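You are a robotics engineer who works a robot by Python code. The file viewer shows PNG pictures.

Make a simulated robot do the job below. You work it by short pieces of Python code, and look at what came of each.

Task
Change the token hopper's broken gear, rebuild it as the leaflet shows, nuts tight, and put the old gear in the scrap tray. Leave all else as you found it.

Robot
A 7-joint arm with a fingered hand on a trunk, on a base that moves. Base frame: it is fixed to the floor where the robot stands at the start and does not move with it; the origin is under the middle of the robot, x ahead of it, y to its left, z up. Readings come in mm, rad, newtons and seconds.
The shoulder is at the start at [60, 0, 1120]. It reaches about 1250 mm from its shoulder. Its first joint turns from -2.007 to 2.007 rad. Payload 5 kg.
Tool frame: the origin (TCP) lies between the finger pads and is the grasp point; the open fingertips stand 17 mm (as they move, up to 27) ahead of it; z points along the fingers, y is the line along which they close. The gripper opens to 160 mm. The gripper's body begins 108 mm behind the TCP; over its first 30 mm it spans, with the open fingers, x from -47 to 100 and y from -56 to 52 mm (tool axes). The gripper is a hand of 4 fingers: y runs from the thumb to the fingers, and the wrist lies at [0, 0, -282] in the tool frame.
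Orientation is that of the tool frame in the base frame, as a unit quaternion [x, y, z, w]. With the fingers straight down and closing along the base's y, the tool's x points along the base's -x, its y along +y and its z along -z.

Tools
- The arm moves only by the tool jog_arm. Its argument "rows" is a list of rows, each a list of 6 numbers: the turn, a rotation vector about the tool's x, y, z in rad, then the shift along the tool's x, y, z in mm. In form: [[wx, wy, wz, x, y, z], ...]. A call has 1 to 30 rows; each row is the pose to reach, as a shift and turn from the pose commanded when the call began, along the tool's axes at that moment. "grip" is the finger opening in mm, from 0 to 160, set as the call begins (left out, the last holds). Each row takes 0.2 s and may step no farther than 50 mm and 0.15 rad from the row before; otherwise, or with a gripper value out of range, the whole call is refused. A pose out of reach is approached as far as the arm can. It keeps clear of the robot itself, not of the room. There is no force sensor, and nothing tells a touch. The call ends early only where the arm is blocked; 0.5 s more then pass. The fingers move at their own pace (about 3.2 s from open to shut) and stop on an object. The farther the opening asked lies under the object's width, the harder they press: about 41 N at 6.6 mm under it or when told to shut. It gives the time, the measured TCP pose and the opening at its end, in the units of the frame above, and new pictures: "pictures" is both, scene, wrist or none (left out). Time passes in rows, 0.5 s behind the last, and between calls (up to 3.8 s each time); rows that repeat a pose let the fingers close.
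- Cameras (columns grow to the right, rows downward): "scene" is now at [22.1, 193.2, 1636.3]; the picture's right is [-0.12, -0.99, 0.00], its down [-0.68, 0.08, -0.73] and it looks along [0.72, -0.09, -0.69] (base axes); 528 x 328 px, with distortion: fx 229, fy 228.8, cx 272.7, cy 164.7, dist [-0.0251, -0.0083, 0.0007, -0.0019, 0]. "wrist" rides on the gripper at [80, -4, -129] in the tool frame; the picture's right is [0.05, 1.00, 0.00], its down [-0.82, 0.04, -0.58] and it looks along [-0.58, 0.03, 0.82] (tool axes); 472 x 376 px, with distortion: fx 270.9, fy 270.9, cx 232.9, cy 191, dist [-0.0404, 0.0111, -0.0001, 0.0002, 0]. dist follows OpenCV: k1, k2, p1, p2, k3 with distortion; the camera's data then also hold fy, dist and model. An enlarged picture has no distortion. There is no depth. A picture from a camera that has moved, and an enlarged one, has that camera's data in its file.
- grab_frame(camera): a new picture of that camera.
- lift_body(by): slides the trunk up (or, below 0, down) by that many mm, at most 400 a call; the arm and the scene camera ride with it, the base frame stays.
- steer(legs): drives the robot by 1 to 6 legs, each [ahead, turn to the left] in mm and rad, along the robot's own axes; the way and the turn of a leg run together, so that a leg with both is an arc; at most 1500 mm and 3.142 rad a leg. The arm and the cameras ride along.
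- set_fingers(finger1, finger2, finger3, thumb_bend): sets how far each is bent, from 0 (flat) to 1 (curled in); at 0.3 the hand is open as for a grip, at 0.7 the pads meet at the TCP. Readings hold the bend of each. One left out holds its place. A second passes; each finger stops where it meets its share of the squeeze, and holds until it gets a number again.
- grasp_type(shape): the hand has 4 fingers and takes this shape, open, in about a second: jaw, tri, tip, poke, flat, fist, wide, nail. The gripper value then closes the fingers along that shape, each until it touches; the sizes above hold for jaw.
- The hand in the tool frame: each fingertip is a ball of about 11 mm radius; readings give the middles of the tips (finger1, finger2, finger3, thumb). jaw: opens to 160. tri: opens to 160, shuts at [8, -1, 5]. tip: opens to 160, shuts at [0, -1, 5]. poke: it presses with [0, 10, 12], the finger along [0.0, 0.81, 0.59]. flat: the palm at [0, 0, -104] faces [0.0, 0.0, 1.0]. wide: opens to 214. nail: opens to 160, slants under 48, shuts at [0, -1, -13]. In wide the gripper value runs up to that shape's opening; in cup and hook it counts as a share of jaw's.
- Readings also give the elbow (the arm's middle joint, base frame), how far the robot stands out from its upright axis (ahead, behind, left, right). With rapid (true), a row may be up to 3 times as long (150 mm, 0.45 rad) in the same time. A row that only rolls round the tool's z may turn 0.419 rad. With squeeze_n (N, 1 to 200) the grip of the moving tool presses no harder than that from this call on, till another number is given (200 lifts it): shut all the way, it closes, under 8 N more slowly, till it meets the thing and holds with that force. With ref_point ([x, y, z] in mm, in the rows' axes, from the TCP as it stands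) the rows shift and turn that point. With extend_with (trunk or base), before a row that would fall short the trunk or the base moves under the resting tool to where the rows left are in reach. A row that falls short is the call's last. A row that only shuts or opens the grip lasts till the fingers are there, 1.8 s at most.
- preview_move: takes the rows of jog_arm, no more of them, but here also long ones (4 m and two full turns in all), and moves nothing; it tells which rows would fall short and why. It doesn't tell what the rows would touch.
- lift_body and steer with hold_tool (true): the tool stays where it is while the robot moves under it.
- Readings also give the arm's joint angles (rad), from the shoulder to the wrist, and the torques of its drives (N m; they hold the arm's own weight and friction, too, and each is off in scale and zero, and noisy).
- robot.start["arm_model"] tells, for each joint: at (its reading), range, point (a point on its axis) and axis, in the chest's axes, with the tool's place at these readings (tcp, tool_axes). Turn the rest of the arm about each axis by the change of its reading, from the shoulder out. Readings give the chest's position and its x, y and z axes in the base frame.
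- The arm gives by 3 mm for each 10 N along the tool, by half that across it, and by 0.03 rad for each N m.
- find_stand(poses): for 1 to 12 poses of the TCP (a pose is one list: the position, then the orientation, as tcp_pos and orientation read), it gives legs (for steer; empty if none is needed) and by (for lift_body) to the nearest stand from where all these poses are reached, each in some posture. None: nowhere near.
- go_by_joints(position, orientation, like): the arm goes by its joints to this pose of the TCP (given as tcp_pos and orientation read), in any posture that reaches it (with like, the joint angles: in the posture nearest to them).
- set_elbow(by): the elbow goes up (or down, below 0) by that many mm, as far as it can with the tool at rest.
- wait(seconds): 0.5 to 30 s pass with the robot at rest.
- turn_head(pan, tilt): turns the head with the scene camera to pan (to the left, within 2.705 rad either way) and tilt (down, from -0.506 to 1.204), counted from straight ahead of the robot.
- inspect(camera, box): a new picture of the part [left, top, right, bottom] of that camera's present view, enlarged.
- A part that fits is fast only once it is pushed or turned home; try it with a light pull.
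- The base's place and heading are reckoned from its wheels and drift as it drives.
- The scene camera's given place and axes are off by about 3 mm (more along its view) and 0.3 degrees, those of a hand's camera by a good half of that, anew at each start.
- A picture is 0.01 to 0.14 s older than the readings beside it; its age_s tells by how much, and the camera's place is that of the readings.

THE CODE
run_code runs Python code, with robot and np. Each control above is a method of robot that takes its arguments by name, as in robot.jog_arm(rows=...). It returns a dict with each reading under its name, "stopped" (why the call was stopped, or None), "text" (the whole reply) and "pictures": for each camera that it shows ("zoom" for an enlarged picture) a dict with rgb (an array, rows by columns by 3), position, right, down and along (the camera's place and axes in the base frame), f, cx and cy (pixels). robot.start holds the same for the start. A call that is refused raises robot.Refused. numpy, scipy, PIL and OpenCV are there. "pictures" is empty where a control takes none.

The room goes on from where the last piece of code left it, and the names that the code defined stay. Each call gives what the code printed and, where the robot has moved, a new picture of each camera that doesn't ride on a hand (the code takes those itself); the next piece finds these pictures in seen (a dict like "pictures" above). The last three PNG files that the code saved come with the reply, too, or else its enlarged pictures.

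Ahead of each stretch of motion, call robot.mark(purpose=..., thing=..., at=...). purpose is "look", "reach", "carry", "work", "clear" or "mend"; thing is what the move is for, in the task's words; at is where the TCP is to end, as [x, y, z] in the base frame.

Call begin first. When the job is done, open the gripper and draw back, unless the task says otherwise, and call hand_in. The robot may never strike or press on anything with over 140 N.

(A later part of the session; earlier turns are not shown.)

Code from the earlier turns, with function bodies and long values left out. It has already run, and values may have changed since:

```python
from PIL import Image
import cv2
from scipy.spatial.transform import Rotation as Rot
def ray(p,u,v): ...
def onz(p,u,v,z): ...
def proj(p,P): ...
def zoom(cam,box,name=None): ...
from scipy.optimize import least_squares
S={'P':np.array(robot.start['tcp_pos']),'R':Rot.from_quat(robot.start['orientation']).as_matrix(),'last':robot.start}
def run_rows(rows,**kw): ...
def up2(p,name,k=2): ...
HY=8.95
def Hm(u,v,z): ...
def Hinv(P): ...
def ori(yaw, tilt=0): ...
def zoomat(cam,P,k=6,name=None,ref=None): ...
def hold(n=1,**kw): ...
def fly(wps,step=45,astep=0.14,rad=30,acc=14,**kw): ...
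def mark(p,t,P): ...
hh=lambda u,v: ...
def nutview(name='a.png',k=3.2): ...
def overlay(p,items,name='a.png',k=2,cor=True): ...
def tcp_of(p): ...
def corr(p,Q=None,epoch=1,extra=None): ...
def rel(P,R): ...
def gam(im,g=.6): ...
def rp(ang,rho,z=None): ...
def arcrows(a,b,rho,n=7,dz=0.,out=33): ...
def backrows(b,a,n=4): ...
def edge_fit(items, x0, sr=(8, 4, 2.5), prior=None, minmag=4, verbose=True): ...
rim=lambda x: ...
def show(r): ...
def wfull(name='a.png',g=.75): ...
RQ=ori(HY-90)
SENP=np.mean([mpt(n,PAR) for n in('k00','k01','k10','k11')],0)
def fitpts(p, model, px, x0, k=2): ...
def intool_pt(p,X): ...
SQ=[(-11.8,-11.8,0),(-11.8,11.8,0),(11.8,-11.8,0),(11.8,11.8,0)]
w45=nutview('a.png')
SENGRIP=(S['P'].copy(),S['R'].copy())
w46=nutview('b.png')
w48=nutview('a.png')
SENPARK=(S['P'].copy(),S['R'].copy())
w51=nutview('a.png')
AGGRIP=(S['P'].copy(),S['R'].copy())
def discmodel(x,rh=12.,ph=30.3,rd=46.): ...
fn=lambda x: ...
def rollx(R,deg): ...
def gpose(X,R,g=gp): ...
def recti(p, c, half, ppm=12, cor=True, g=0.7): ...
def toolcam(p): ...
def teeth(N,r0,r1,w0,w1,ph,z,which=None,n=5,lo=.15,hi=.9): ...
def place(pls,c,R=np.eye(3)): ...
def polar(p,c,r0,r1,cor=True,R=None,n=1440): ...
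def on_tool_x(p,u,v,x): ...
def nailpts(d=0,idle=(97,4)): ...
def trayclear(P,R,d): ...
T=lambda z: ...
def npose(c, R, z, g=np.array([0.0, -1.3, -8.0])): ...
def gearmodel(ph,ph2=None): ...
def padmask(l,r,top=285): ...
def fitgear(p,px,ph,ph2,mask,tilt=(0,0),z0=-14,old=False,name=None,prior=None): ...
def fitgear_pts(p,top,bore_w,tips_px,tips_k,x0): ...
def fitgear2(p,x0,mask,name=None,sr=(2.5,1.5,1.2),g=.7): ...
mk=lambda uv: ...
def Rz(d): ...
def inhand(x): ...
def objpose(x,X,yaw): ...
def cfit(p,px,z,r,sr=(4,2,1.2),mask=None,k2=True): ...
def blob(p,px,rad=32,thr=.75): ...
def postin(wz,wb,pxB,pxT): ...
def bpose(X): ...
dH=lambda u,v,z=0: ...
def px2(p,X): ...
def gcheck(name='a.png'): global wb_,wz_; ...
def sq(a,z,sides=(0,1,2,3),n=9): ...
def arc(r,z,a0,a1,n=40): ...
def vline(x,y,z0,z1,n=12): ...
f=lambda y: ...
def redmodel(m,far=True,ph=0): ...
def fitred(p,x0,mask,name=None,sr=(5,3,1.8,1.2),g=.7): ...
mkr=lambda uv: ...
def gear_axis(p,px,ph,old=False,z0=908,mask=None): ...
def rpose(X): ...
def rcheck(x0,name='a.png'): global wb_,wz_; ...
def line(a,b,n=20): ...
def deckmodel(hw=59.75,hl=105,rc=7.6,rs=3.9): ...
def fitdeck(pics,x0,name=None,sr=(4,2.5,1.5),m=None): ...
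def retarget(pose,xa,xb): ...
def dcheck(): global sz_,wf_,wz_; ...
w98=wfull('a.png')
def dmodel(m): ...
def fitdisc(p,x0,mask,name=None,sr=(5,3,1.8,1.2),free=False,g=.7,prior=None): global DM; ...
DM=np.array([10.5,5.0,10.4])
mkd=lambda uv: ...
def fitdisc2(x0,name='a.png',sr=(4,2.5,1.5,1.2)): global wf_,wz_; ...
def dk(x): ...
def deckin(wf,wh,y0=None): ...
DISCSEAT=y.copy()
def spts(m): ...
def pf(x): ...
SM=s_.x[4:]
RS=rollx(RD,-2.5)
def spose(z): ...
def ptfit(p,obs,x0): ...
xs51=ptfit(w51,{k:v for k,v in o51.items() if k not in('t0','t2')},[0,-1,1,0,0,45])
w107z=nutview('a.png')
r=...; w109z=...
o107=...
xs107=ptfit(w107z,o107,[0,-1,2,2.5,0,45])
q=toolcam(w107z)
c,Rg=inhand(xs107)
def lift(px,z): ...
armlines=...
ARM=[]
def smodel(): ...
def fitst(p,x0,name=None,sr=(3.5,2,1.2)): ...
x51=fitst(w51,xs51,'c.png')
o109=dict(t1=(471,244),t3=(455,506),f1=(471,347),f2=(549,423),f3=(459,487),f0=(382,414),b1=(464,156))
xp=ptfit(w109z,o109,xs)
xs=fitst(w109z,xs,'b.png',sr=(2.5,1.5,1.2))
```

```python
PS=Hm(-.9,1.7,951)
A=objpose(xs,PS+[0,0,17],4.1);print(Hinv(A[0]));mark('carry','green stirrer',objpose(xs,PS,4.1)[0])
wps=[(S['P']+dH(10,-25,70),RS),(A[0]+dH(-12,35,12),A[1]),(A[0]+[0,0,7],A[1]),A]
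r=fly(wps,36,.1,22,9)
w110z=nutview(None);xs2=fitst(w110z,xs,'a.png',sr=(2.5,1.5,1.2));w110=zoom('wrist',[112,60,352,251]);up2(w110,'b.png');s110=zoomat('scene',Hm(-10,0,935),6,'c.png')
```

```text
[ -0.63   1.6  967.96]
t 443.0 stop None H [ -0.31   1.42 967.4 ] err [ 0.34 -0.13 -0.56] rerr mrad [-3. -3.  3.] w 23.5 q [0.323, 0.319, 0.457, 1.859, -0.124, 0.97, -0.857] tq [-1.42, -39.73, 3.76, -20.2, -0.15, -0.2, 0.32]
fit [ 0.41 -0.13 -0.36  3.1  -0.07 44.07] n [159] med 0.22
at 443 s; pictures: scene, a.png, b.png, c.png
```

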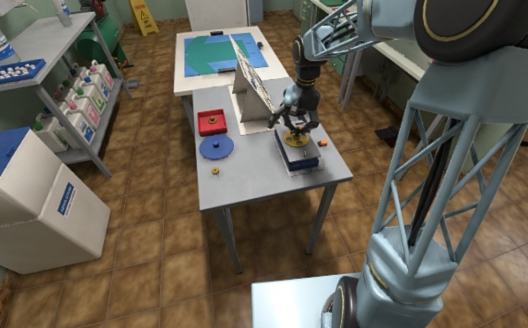

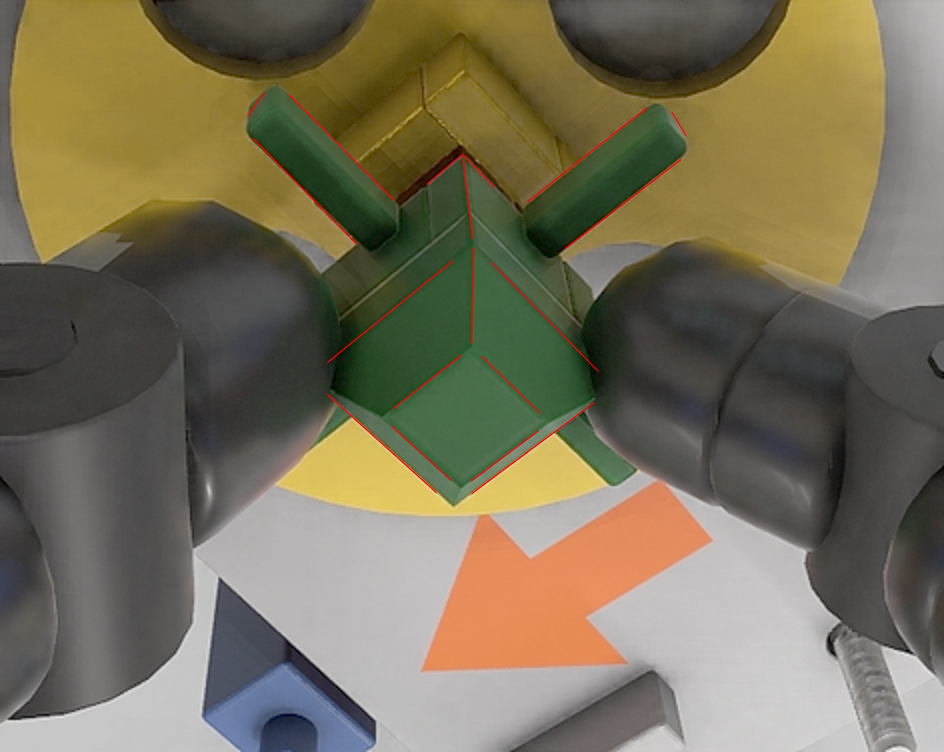

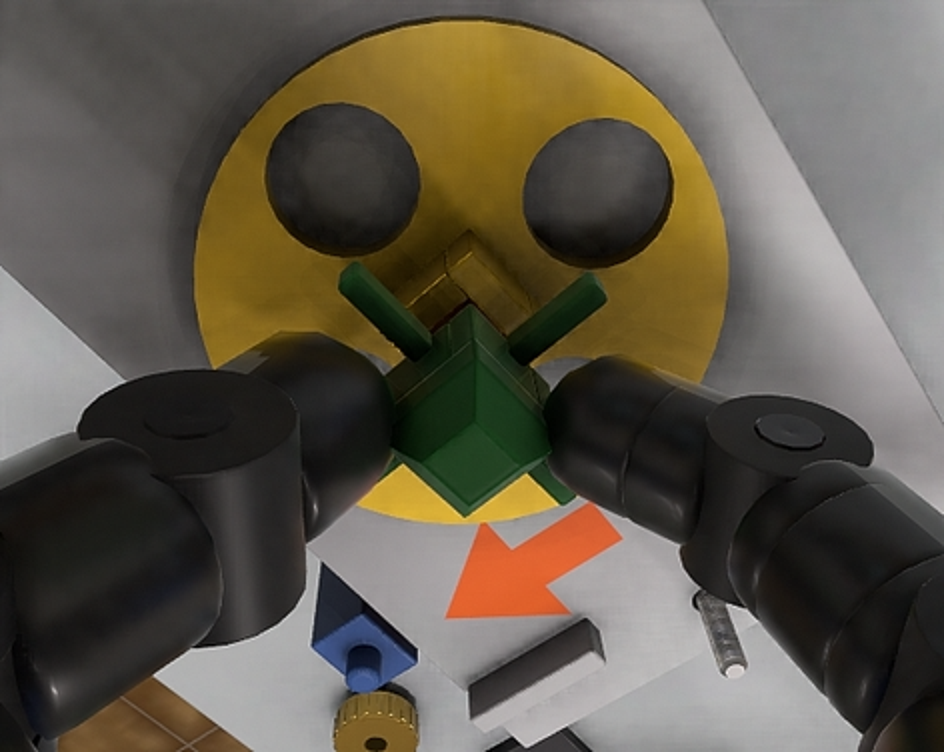

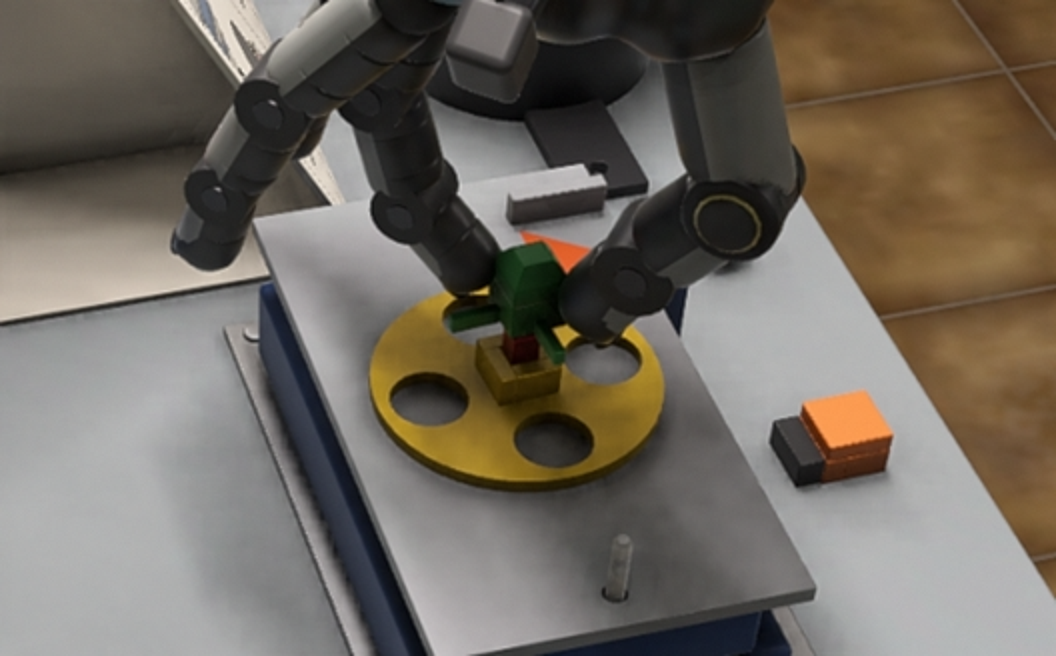

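```python
def discin(p,y0):
    q=corr(p)
    mod=lambda x:place([arc(47.14,0,55,215,70)]+[arc(12.73,0,0,360,36)+30.28*np.array([np.cos(t),np.sin(t),0]) for t in (np.pi/2,np.pi)]+[arc(47.14,0,-60,-35,12)],x[:3],Rz(HY+x[3]))
    y=edge_fit([(q,mod,None)],y0,sr=(6,3,2,1.2));overlay(p,[(p_,(255,0,0)) for p_ in mod(y)],'b.png');return y
def scheck(y,x,p):
    Pt,Rt=tcp_of(p);c,Rg=inhand(x);print('bottom-disc',Hinv(Pt+Rt@(c+Rg@[0,0,-18]))-Hinv(y[:3]),'top-disc',Hinv(Pt+Rt@c)-Hinv(y[:3]),'rot',Rot.from_matrix(Rz(HY+y[3]).T@Rt@Rg).as_rotvec(degrees=True))
y=discin(w110,DISCSEAT);scheck(y,xs2,w110z)
# as found
q=corr(w51);y51=edge_fit([(q,lambda x:place(dmodel(DM)[:5],x[:3],Rz(HY+x[3])),lambda uv:(uv[:,1]*2<190)|((uv[:,1]*2>530)&(uv[:,0]*2>240)&(uv[:,0]*2<730)))],list(Hm(-1,0,921))+[0],sr=(8,5,3,1.3));scheck(y51,x51,w51)
```

```text
fit [518.78  42.56 921.39   4.06] n [154] med 0.2
bottom-disc [-0.91 -0.42 28.37] top-disc [-0.83 -0.25 46.37] rot [-0.53  0.28 -0.17]
fit [519.49  41.41 920.91  -0.18] n [69] med 0.19
bottom-disc [-0.29  0.84 13.5 ] top-disc [-0.03  1.07 31.5 ] rot [-0.73  0.82 -0.07]
at 443 s; pictures: b.png
```

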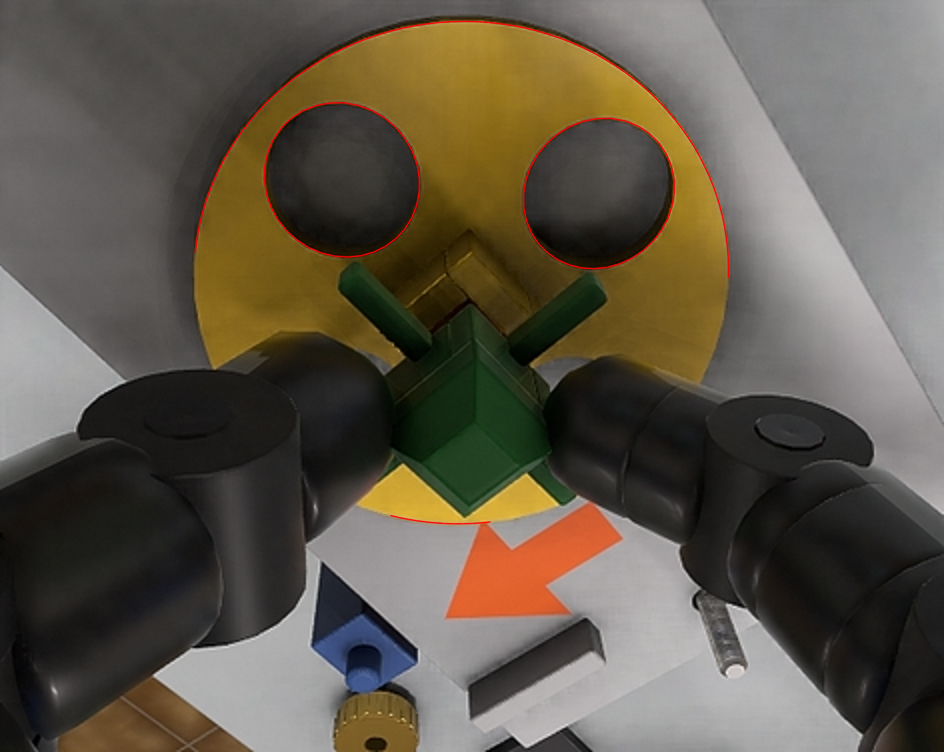

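```python
P=S['P']+dH(.5,.5);RS2=S['R'].copy()
r=run_rows([rel(P-[0,0,z],RS2) for z in (1.5,3.5,5.5,8,10)])
wz_=nutview(None);xs3=fitst(wz_,xs2,'a.png',sr=(2.5,1.5,1.2));wf_=zoom('wrist',[112,60,352,251]);y=discin(wf_,y);scheck(y,xs3,wz_)
```

```text
t 444.4 stop None H [  0.79   0.12 959.  ] err [ 1.23 -1.8   1.04] rerr mrad [-5. -3.  5.] w 23.5 q [0.319, 0.33, 0.456, 1.868, -0.131, 0.953, -0.852] tq [-1.82, -39.71, 2.87, -19.07, -0.16, -0.27, 0.25]
fit [ 0.43 -0.11 -0.39  2.99 -0.03 44.17] n [153] med 0.21
fit [519.91  41.76 921.25   4.17] n [151] med 0.19
bottom-disc [-0.73 -0.29 19.41] top-disc [-0.67 -0.17 37.41] rot [-0.35  0.21 -0.1 ]
at 444 s; pictures: scene, a.png, b.png
```

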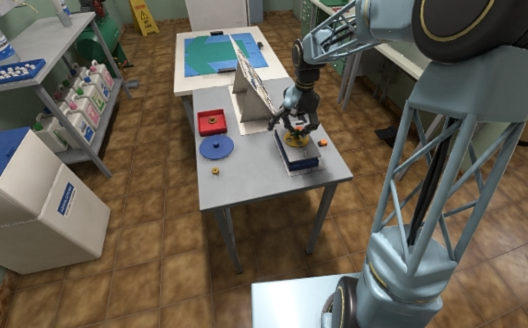

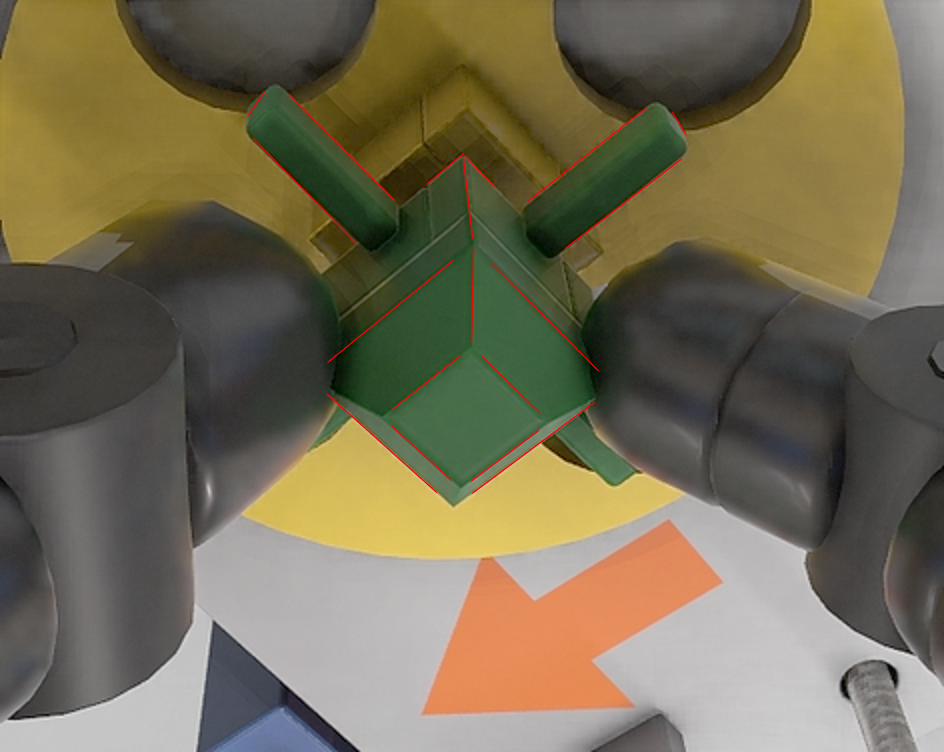

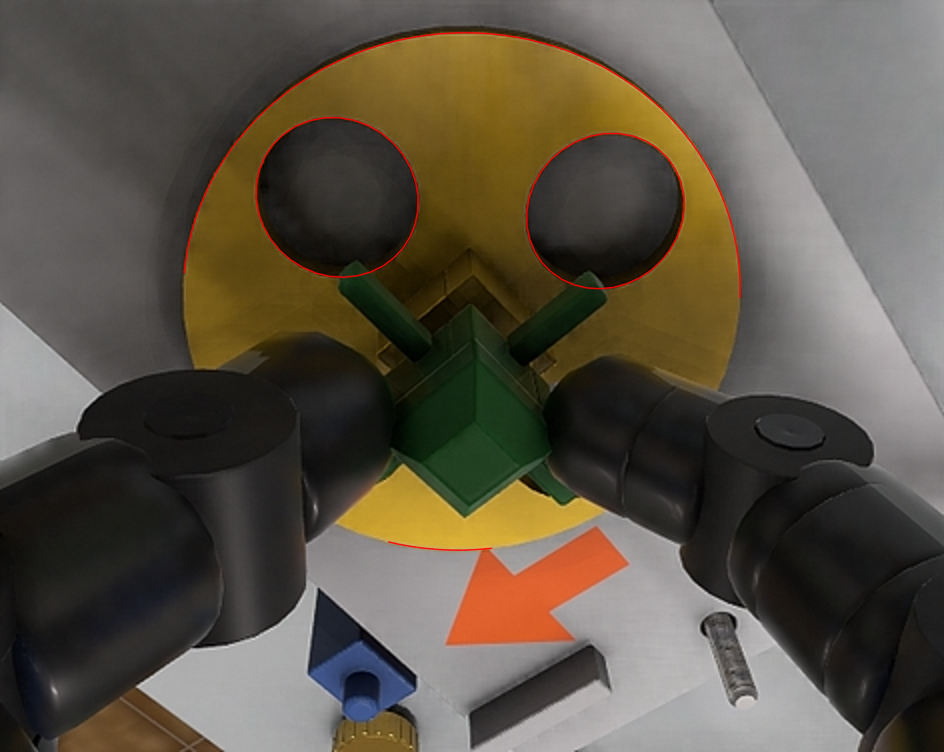

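```python
P=S['P']+dH(.2,.2)
r=run_rows([rel(P-[0,0,z],RS2) for z in (2,5,7.5,9.5)])
wz_=nutview(None);xs4=fitst(wz_,xs3,'a.png',sr=(2.5,1.5,1.2));wf_=zoom('wrist',[112,60,352,251]);y=discin(wf_,y);scheck(y,xs4,wz_)
```

```text
t 445.4 stop None H [  0.02   0.96 950.2 ] err [ 0.16 -1.33  1.74] rerr mrad [-4. -5.  3.] w 23.8 q [0.316, 0.339, 0.452, 1.874, -0.134, 0.935, -0.848] tq [-2.65, -36.66, 2.79, -15.41, -0.21, -0.43, 0.32]
fit [ 0.52 -0.14 -0.66  2.81 -0.18 44.11] n [153] med 0.21
fit [519.35  42.28 921.04   4.1 ] n [149] med 0.19
bottom-disc [-0.4  -0.19 12.32] top-disc [-0.44 -0.08 30.32] rot [-0.36 -0.1  -0.17]
at 445 s; pictures: scene, a.png, b.png
```

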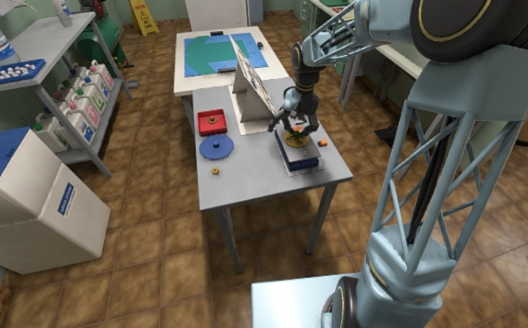

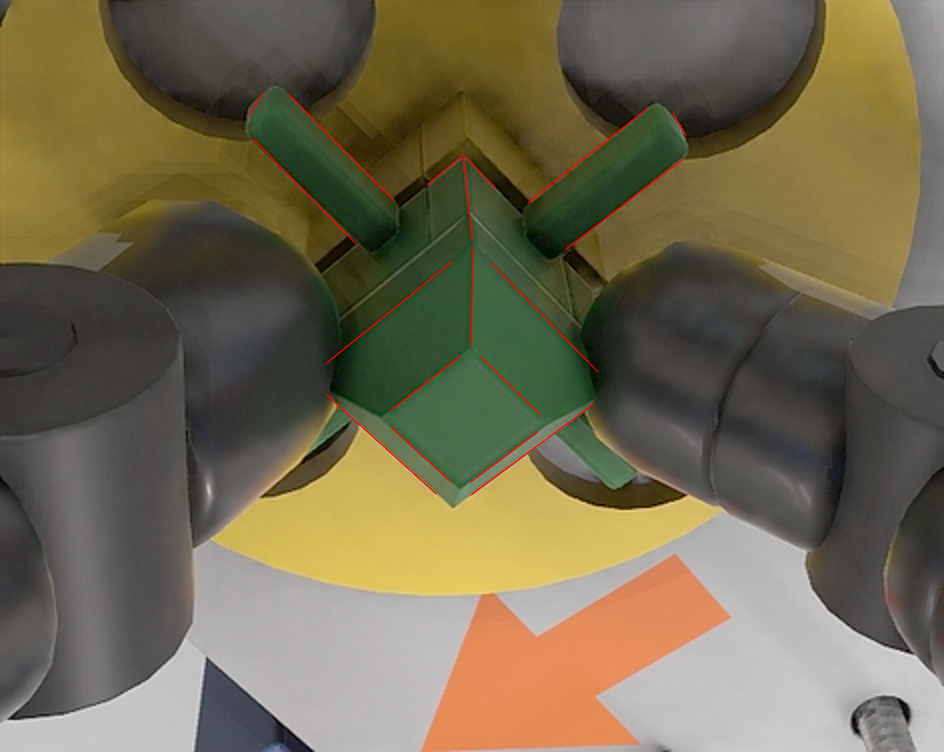

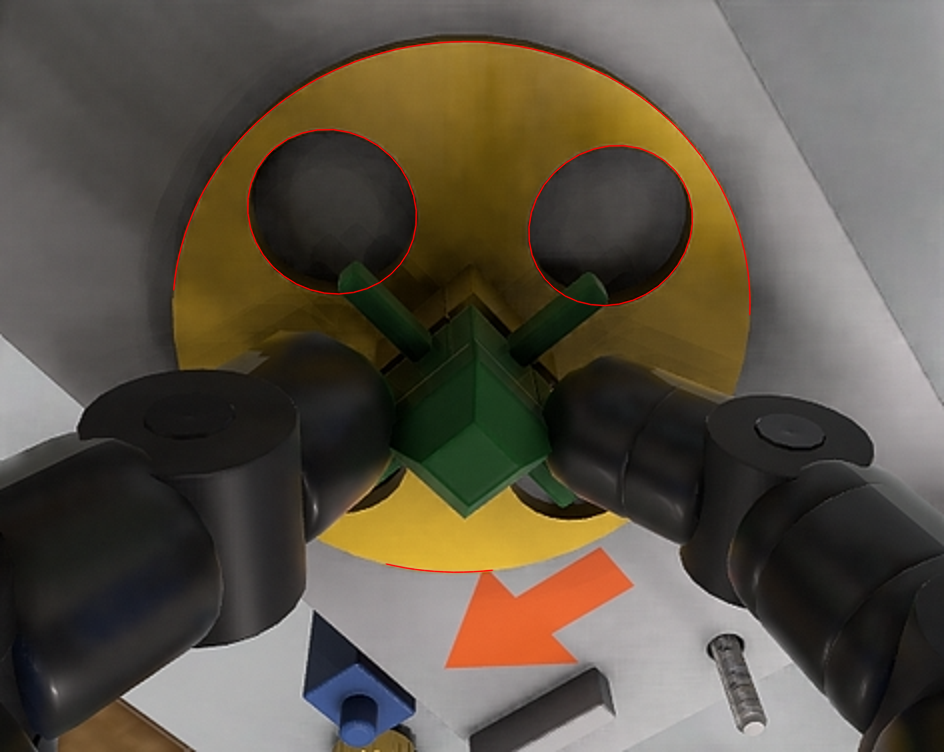

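```python
P=S['P'].copy();mark('clear','green stirrer',P+[0,0,38])
r=run_rows([rel(P+[0,0,z],S['R']) for z in (1,1.8,2.2,3,10,24,38)],grip=41)
w111=wfull(None);s111=zoomat('scene',Hm(30,-60,900),5,'c.png')
up2(w46,'a.png');up2(w48,'b.png');print(SQ,SENP,Hinv(SENP))
```

```text
t 447.3 stop None H [  0.25   2.34 986.9 ] err [0.16 0.07 0.44] rerr mrad [-4. -5.  5.] w 43.6 q [0.325, 0.302, 0.459, 1.836, -0.113, 1.007, -0.864] tq [-3.13, -39.54, 1.93, -20.38, -0.23, 0.02, 0.41]
[(-11.8, -11.8, 0), (-11.8, 11.8, 0), (11.8, -11.8, 0), (11.8, 11.8, 0)] [586.44 -18.63 934.57] [ 55.2  -70.21 934.57]
at 447 s; pictures: scene, c.png, a.png, b.png
```

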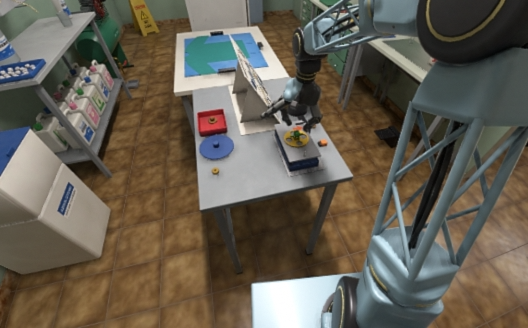

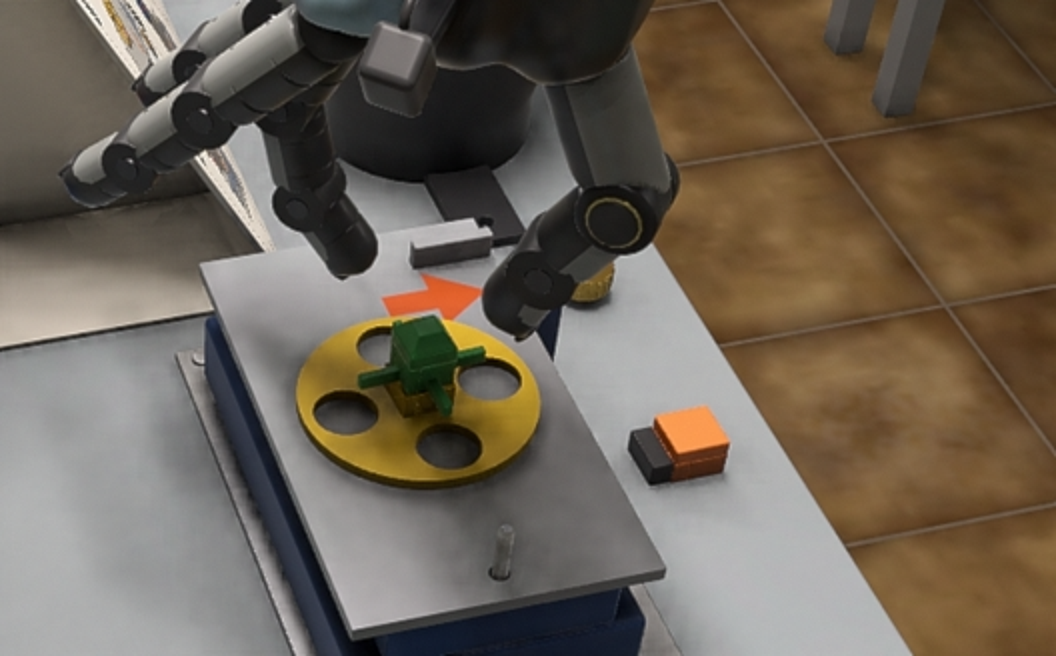

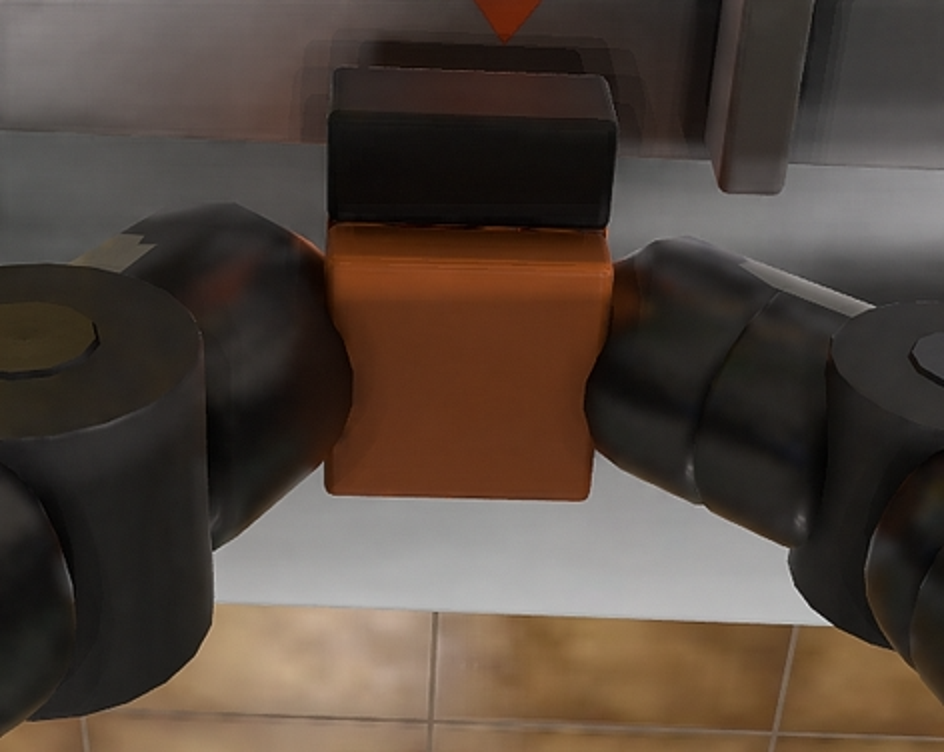

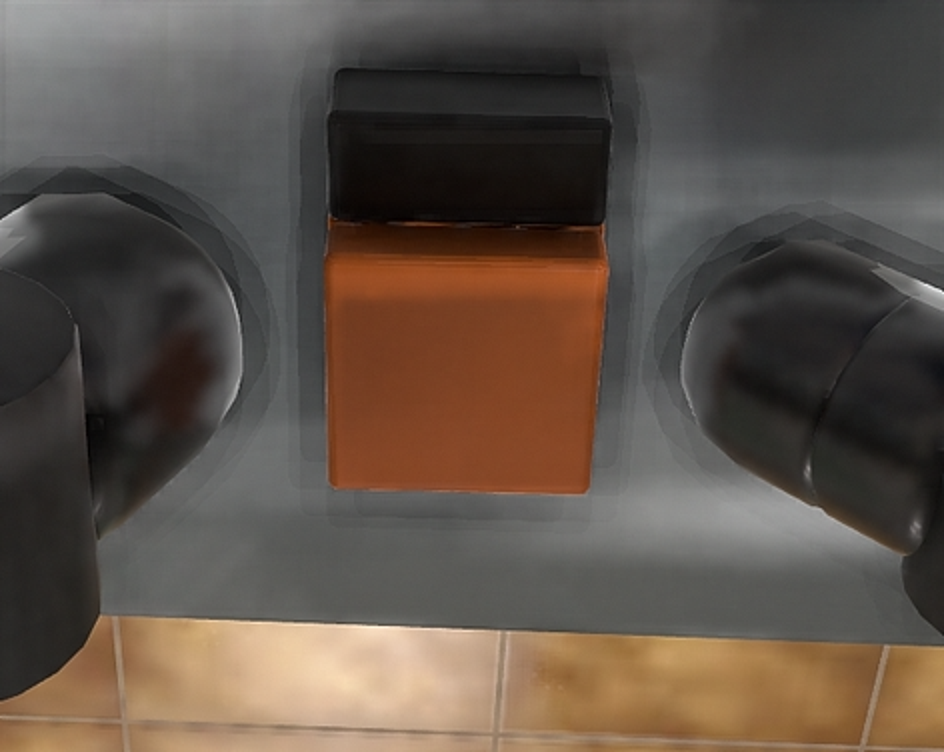

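```python
mark('reach','orange block',SENPARK[0])
wps=[(Hm(5,-100,986),ori(HY-82)),(SENPARK[0]+[0,0,75],RQ),(SENPARK[0]+[0,0,30],RQ)]
r=fly(wps,32,.13,30,9,grip=38,squeeze_n=40)
w112z=nutview('a.png');s112=zoomat('scene',Hm(60,-110,880),5,'c.png')
```

```text
t 450.0 stop None H [   6.12 -126.58  900.7 ] err [ 0.22 -0.55  1.1 ] rerr mrad [-3.  3.  1.] w 36.9 q [0.321, 0.44, 0.248, 1.819, -0.136, 0.901, -0.182] tq [-1.2, -47.02, 1.62, -19.63, -0.2, -0.09, 0.39]
at 450 s; pictures: scene, a.png, c.png
```

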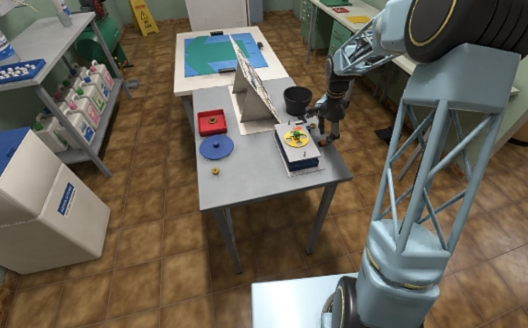

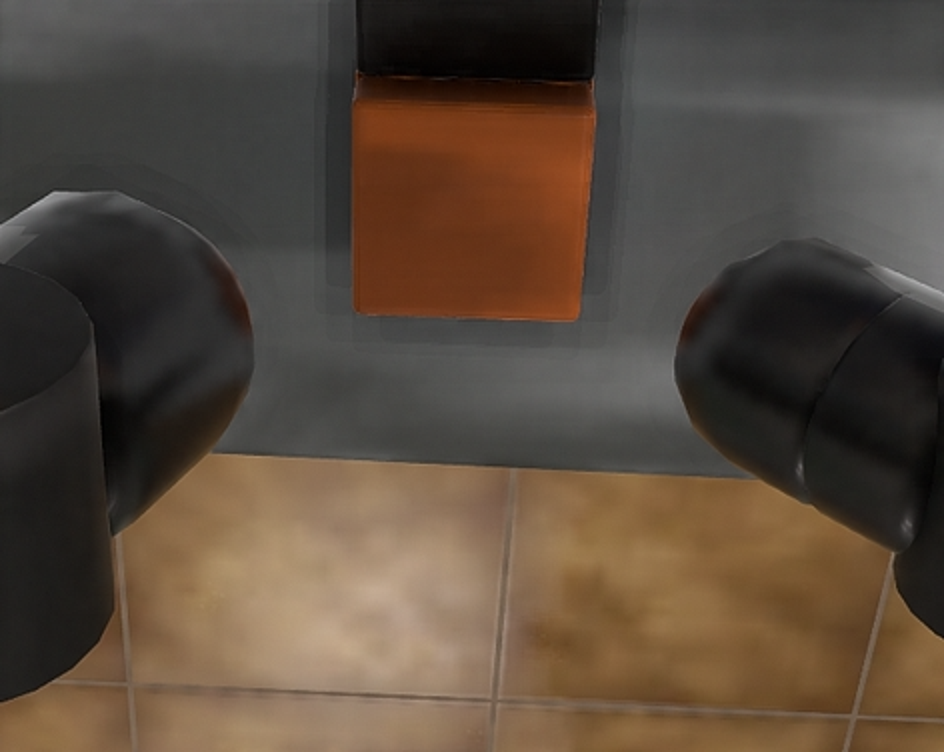

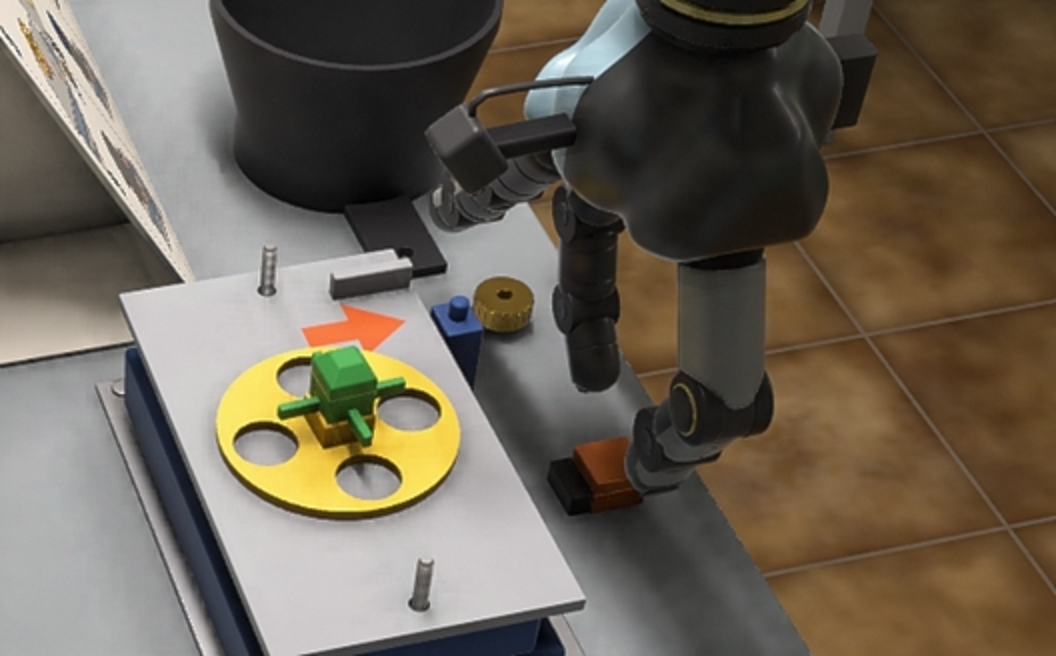

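```python
P=SENPARK[0]+RQ@np.array([0,.5,0])
r=run_rows([rel(P+[0,0,z],RQ) for z in (24,15,7,2.5,0)])
w113z=nutview('a.png')
r=hold(1,grip=0,squeeze_n=40);print(np.array(r['fingertips']))
w114z=nutview('b.png')
if 15<r['gripper_width']<25:
    mark('carry','orange block',SENGRIP[0])
    r=run_rows([rel(P+[0,0,z],RQ) for z in (3,10,22,36)])
    w115z=nutview('c.png');print(np.array(r['fingertips']))
```

```text
t 451.4 stop None H [   6.78 -126.29  869.2 ] err [ 0.32 -0.24 -0.4 ] rerr mrad [-3.  3.  1.] w 36.9 q [0.312, 0.475, 0.237, 1.836, -0.148, 0.846, -0.173] tq [-2.7, -50.22, 1.33, -18.82, -0.25, -0.18, 0.31]
t 452.9 stop None H [   6.68 -126.27  869.4 ] err [ 0.22 -0.24 -0.2 ] rerr mrad [-4.  1.  1.] w 20.3 q [0.312, 0.475, 0.237, 1.836, -0.148, 0.846, -0.173] tq [-1.96, -48.44, 1.34, -18.82, -0.28, -0.26, 0.39]
[[ 29.8 112.4  -4.4]
 [ -0.3  18.5   6.1]
 [-30.5 113.4  -4.4]
 [ -1.1 -21.8   4.1]]
t 454.2 stop None H [   6.7  -127.39  907.  ] err [ 0.42 -1.34  1.4 ] rerr mrad [-6. -0.  3.] w 20.0 q [0.319, 0.433, 0.244, 1.812, -0.131, 0.913, -0.188] tq [-2.16, -48.05, 2.51, -18.72, -0.16, -0.18, 0.57]
[[ 29.6  96.3   3.8]
 [ -0.3  18.5   6.1]
 [-30.1  98.8   2.8]
 [ -1.1 -21.8   4.1]]
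at 454 s; pictures: scene, a.png, b.png, c.png
```

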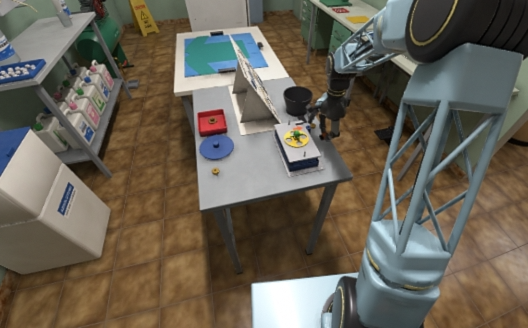

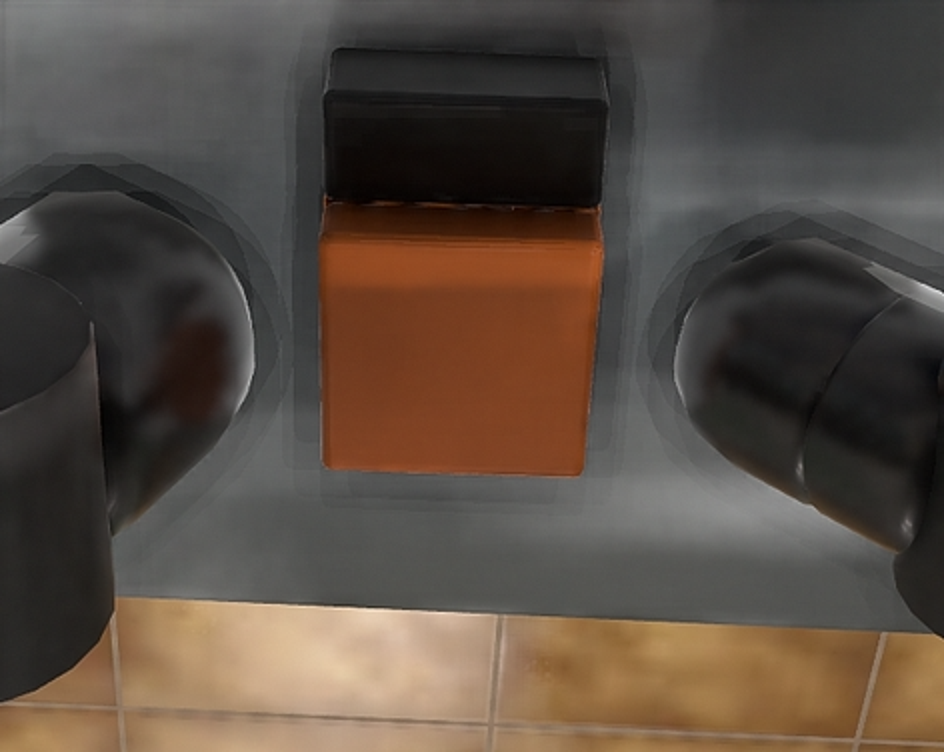

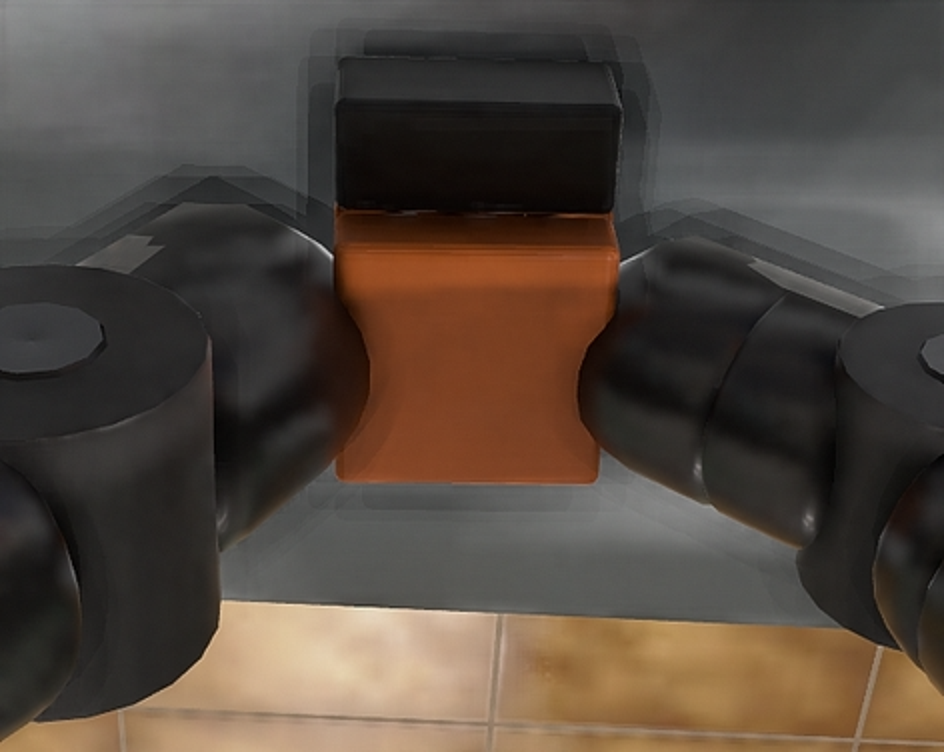

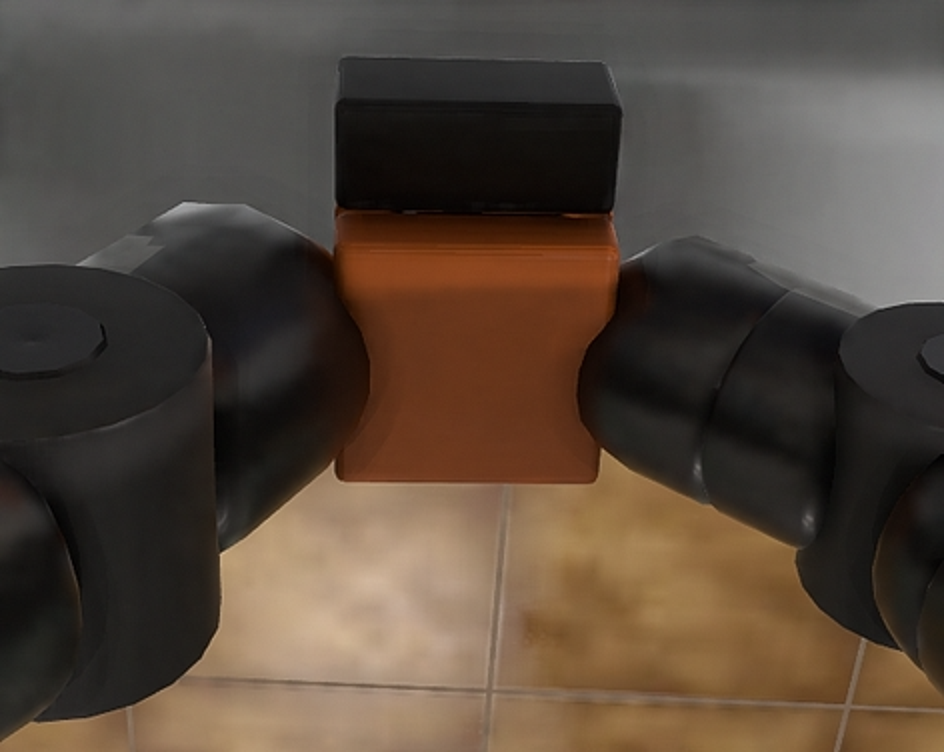

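```python
q=toolcam(w113z);a=11.8
M=np.array([(-a,a,0),(a,a,0),(a,-a,0),(-a,-a,0)]);px=[(320,233),(606,243),(584,478),(322,468)]
def f(x):
    c,Rg=inhand([x[0],x[1],x[2],0,0,x[3]]);return (proj(q,M@Rg.T+c)-[hh(*p) for p in px]).ravel()
s_=least_squares(f,[0,0,2,90]);print(s_.x,np.abs(s_.fun).max())
def omodel(m):
    zb,yb,zl,w_=m
    return sq(a,0)+[line((-10,a,zb),(10,a,zb),9),line((-10,yb,zb),(10,yb,zb),9),line((-10,yb,zl),(10,yb,zl),9),line((-w_,a+2,zb),(-w_,yb-1,zb),9),line((w_,a+2,zb),(w_,yb-1,zb),9)]
def fito(p,x0,name=None,free=False,sr=(5,3,1.8,1.2),prior=None):
    global OM
    q=toolcam(p)
    def mod(x):
        c,Rg=inhand(x[:6]);return place(omodel(x[6:] if free else OM),c,Rg)
    mk_=None if free else (lambda uv:~(((uv[:,1]*2>285)&(uv[:,1]*2<455))))
    x=edge_fit([(q,mod,mk_)],list(x0)+(list(OM) if free else []),sr=sr,prior=(prior or [9]*6)+([5]*4 if free else []),minmag=1.5)
    if free: OM=x[6:]
    if name:
        im=np.array(Image.fromarray(gam(p['rgb'],.6)).resize((944,752),Image.BICUBIC))
        for pl in mod(x): cv2.polylines(im,[np.round(((proj(q,pl)+.5)*2-.5)*8).astype(np.int32)],False,(0,255,0),1,cv2.LINE_AA,3)
        Image.fromarray(im).save(name)
    return x[:6]
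OM=np.array([-5.3,21.5,-16,11.8])
x113=fito(w113z,[*s_.x[:3],0,0,s_.x[3]],'a.png',free=True,prior=[9,9,9,.01,.01,9])
xo46=fito(w46,x113+[-1.5,.5,-2,0,0,0],'b.png');xo=fito(w115z,x113+[-.8,1.4,-.5,0,0,1],'c.png')
```

```text
[ 1.97 -0.53  0.53 90.69] 0.5475646982138187
fit [  2.13  -0.61   0.44   0.    -0.    91.    -6.26  21.59 -15.81  11.73] n [79] med 0.15
fit [ 1.98 -0.07 -3.25  1.64 -0.09 90.26] n [64] med 0.19
fit [ 2.23  0.63 -1.11  1.67 -0.61 91.08] n [65] med 0.19
at 454 s; pictures: a.png, b.png, c.png
```

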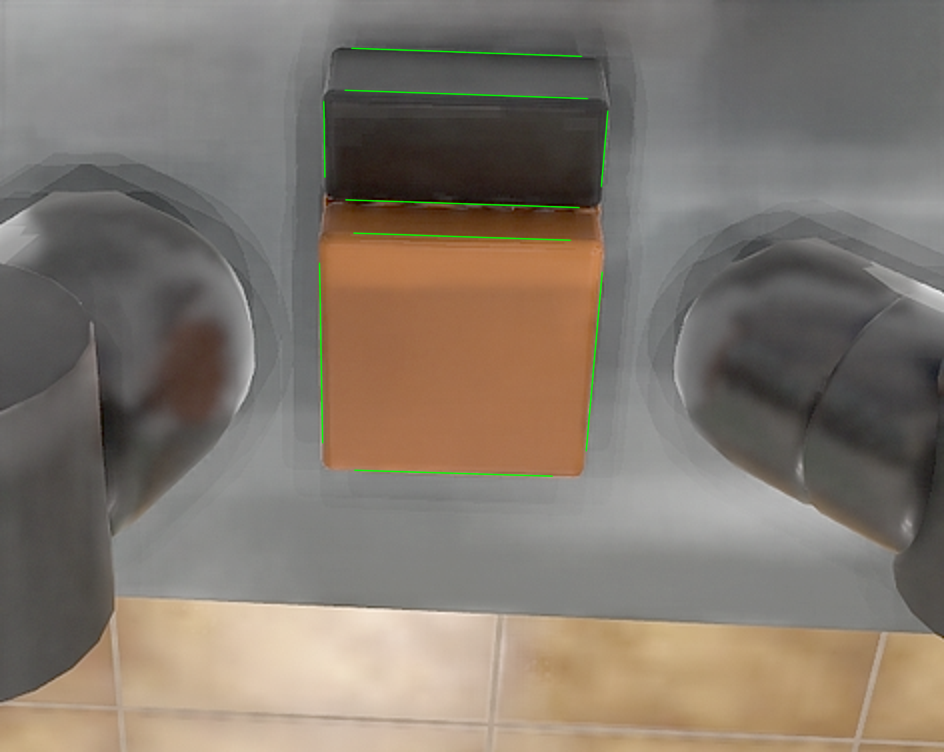

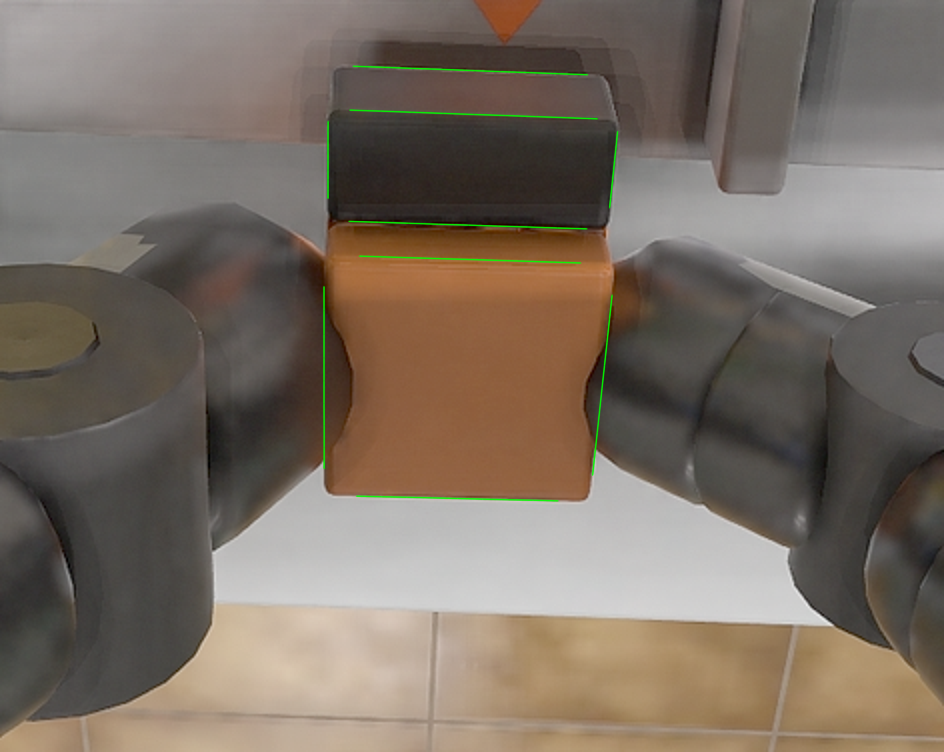

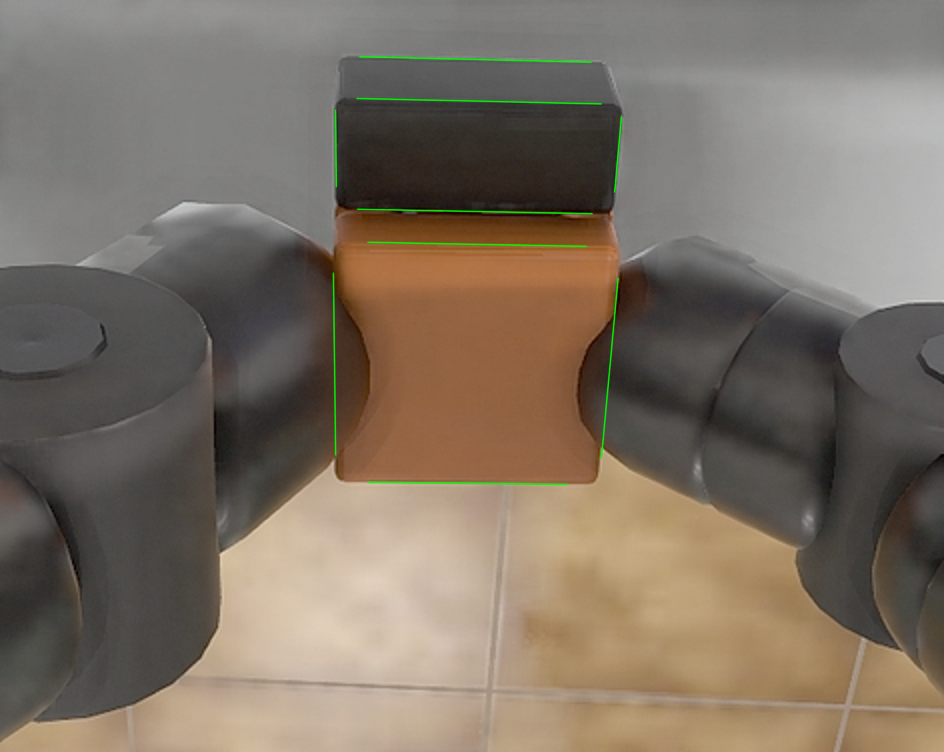

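```python
q=corr(w110z)
pa=[Hinv(onz(q,*hh(*p),916.3)) for p in [(421,670),(484,514),(628,662)]];pc=[Hinv(onz(q,*hh(*p),916.6)) for p in [(288,662),(202,718),(377,733)]]
print(np.round(pa,2),np.round(pc,2));pegc=(pc[1]+pc[2])/2;print('peg-tip',pegc-pa[0])
q=corr(w110);pa2=[Hinv(onz(q,*hh(*p),916.3)) for p in [(446,617),(482,523),(570,612)]];pc2=[Hinv(onz(q,*hh(*p),916.6)) for p in [(358,615),(311,646),(418,659)]];print((pc2[1]+pc2[2])/2-pa2[0])
q=corr(w98);pa3=Hinv(onz(q,*hh(341,387),916.3));pc3=[Hinv(onz(q,*hh(*p),916.6)) for p in [(267,355),(313,397),(309,356),(273,397)]];print(np.mean(pc3,0)-pa3,np.round(pc3,1))
# as found: block against arrow tip
Pt,Rt=tcp_of(w46);c,Rg=inhand(xo46);print('found',Hinv(Pt+Rt@(c+Rg@[0,0,-18]))-Hinv(onz(corr(w46),*hh(505,44),916.3)),Hinv(Pt+Rt@c))
up2(w45,'a.png')
OP=retarget(SENGRIP,xo46,xo);print(Hinv(OP[0]))
wps=[(S['P']+dH(8,0,50),RQ),(OP[0]+dH(-4,-10,26),OP[1]),(OP[0]+[0,0,18],OP[1]),(OP[0]+[0,0,12],OP[1])]
r=fly(wps,28,.1,16,8)
w116z=nutview(None);xo2=fito(w116z,xo,'b.png',sr=(3,1.8,1.2));w116=wfull(None);s116=zoomat('scene',Hm(55,-70,925),6,'c.png')
```

```text
[[ 57.16 -48.78 916.3 ]
 [ 41.48 -26.21 916.3 ]
 [ 74.05 -25.83 916.3 ]] [[ 44.38 -61.72 916.6 ]
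 [ 44.61 -77.58 916.6 ]
 [ 62.22 -60.62 916.6 ]]
peg-tip [ -3.74 -20.32   0.3 ]
[ -3.52 -20.82   0.3 ]
[ -4.13 -20.5    0.3 ] [[ 43.5 -76.6 916.6]
 [ 63.6 -60.3 916.6]
 [ 43.  -59.6 916.6]
 [ 64.7 -77.4 916.6]]
found [ -3.34 -19.9    9.  ] [ 55.17 -69.17 943.29]
[ 55.67 -70.13 936.42]
t 455.9 stop None H [ 56.29 -70.77 949.2 ] err [ 0.71 -0.53  0.78] rerr mrad [-3. -0.  2.] w 20.0 q [0.223, 0.45, 0.258, 1.677, -0.124, 1.028, -0.084] tq [-0.73, -50.32, 2.14, -19.35, -0.23, -0.08, 0.26]
fit [ 2.37  0.62 -1.4   1.78 -0.21 91.04] n [64] med 0.23
at 456 s; pictures: scene, a.png, b.png, c.png
```

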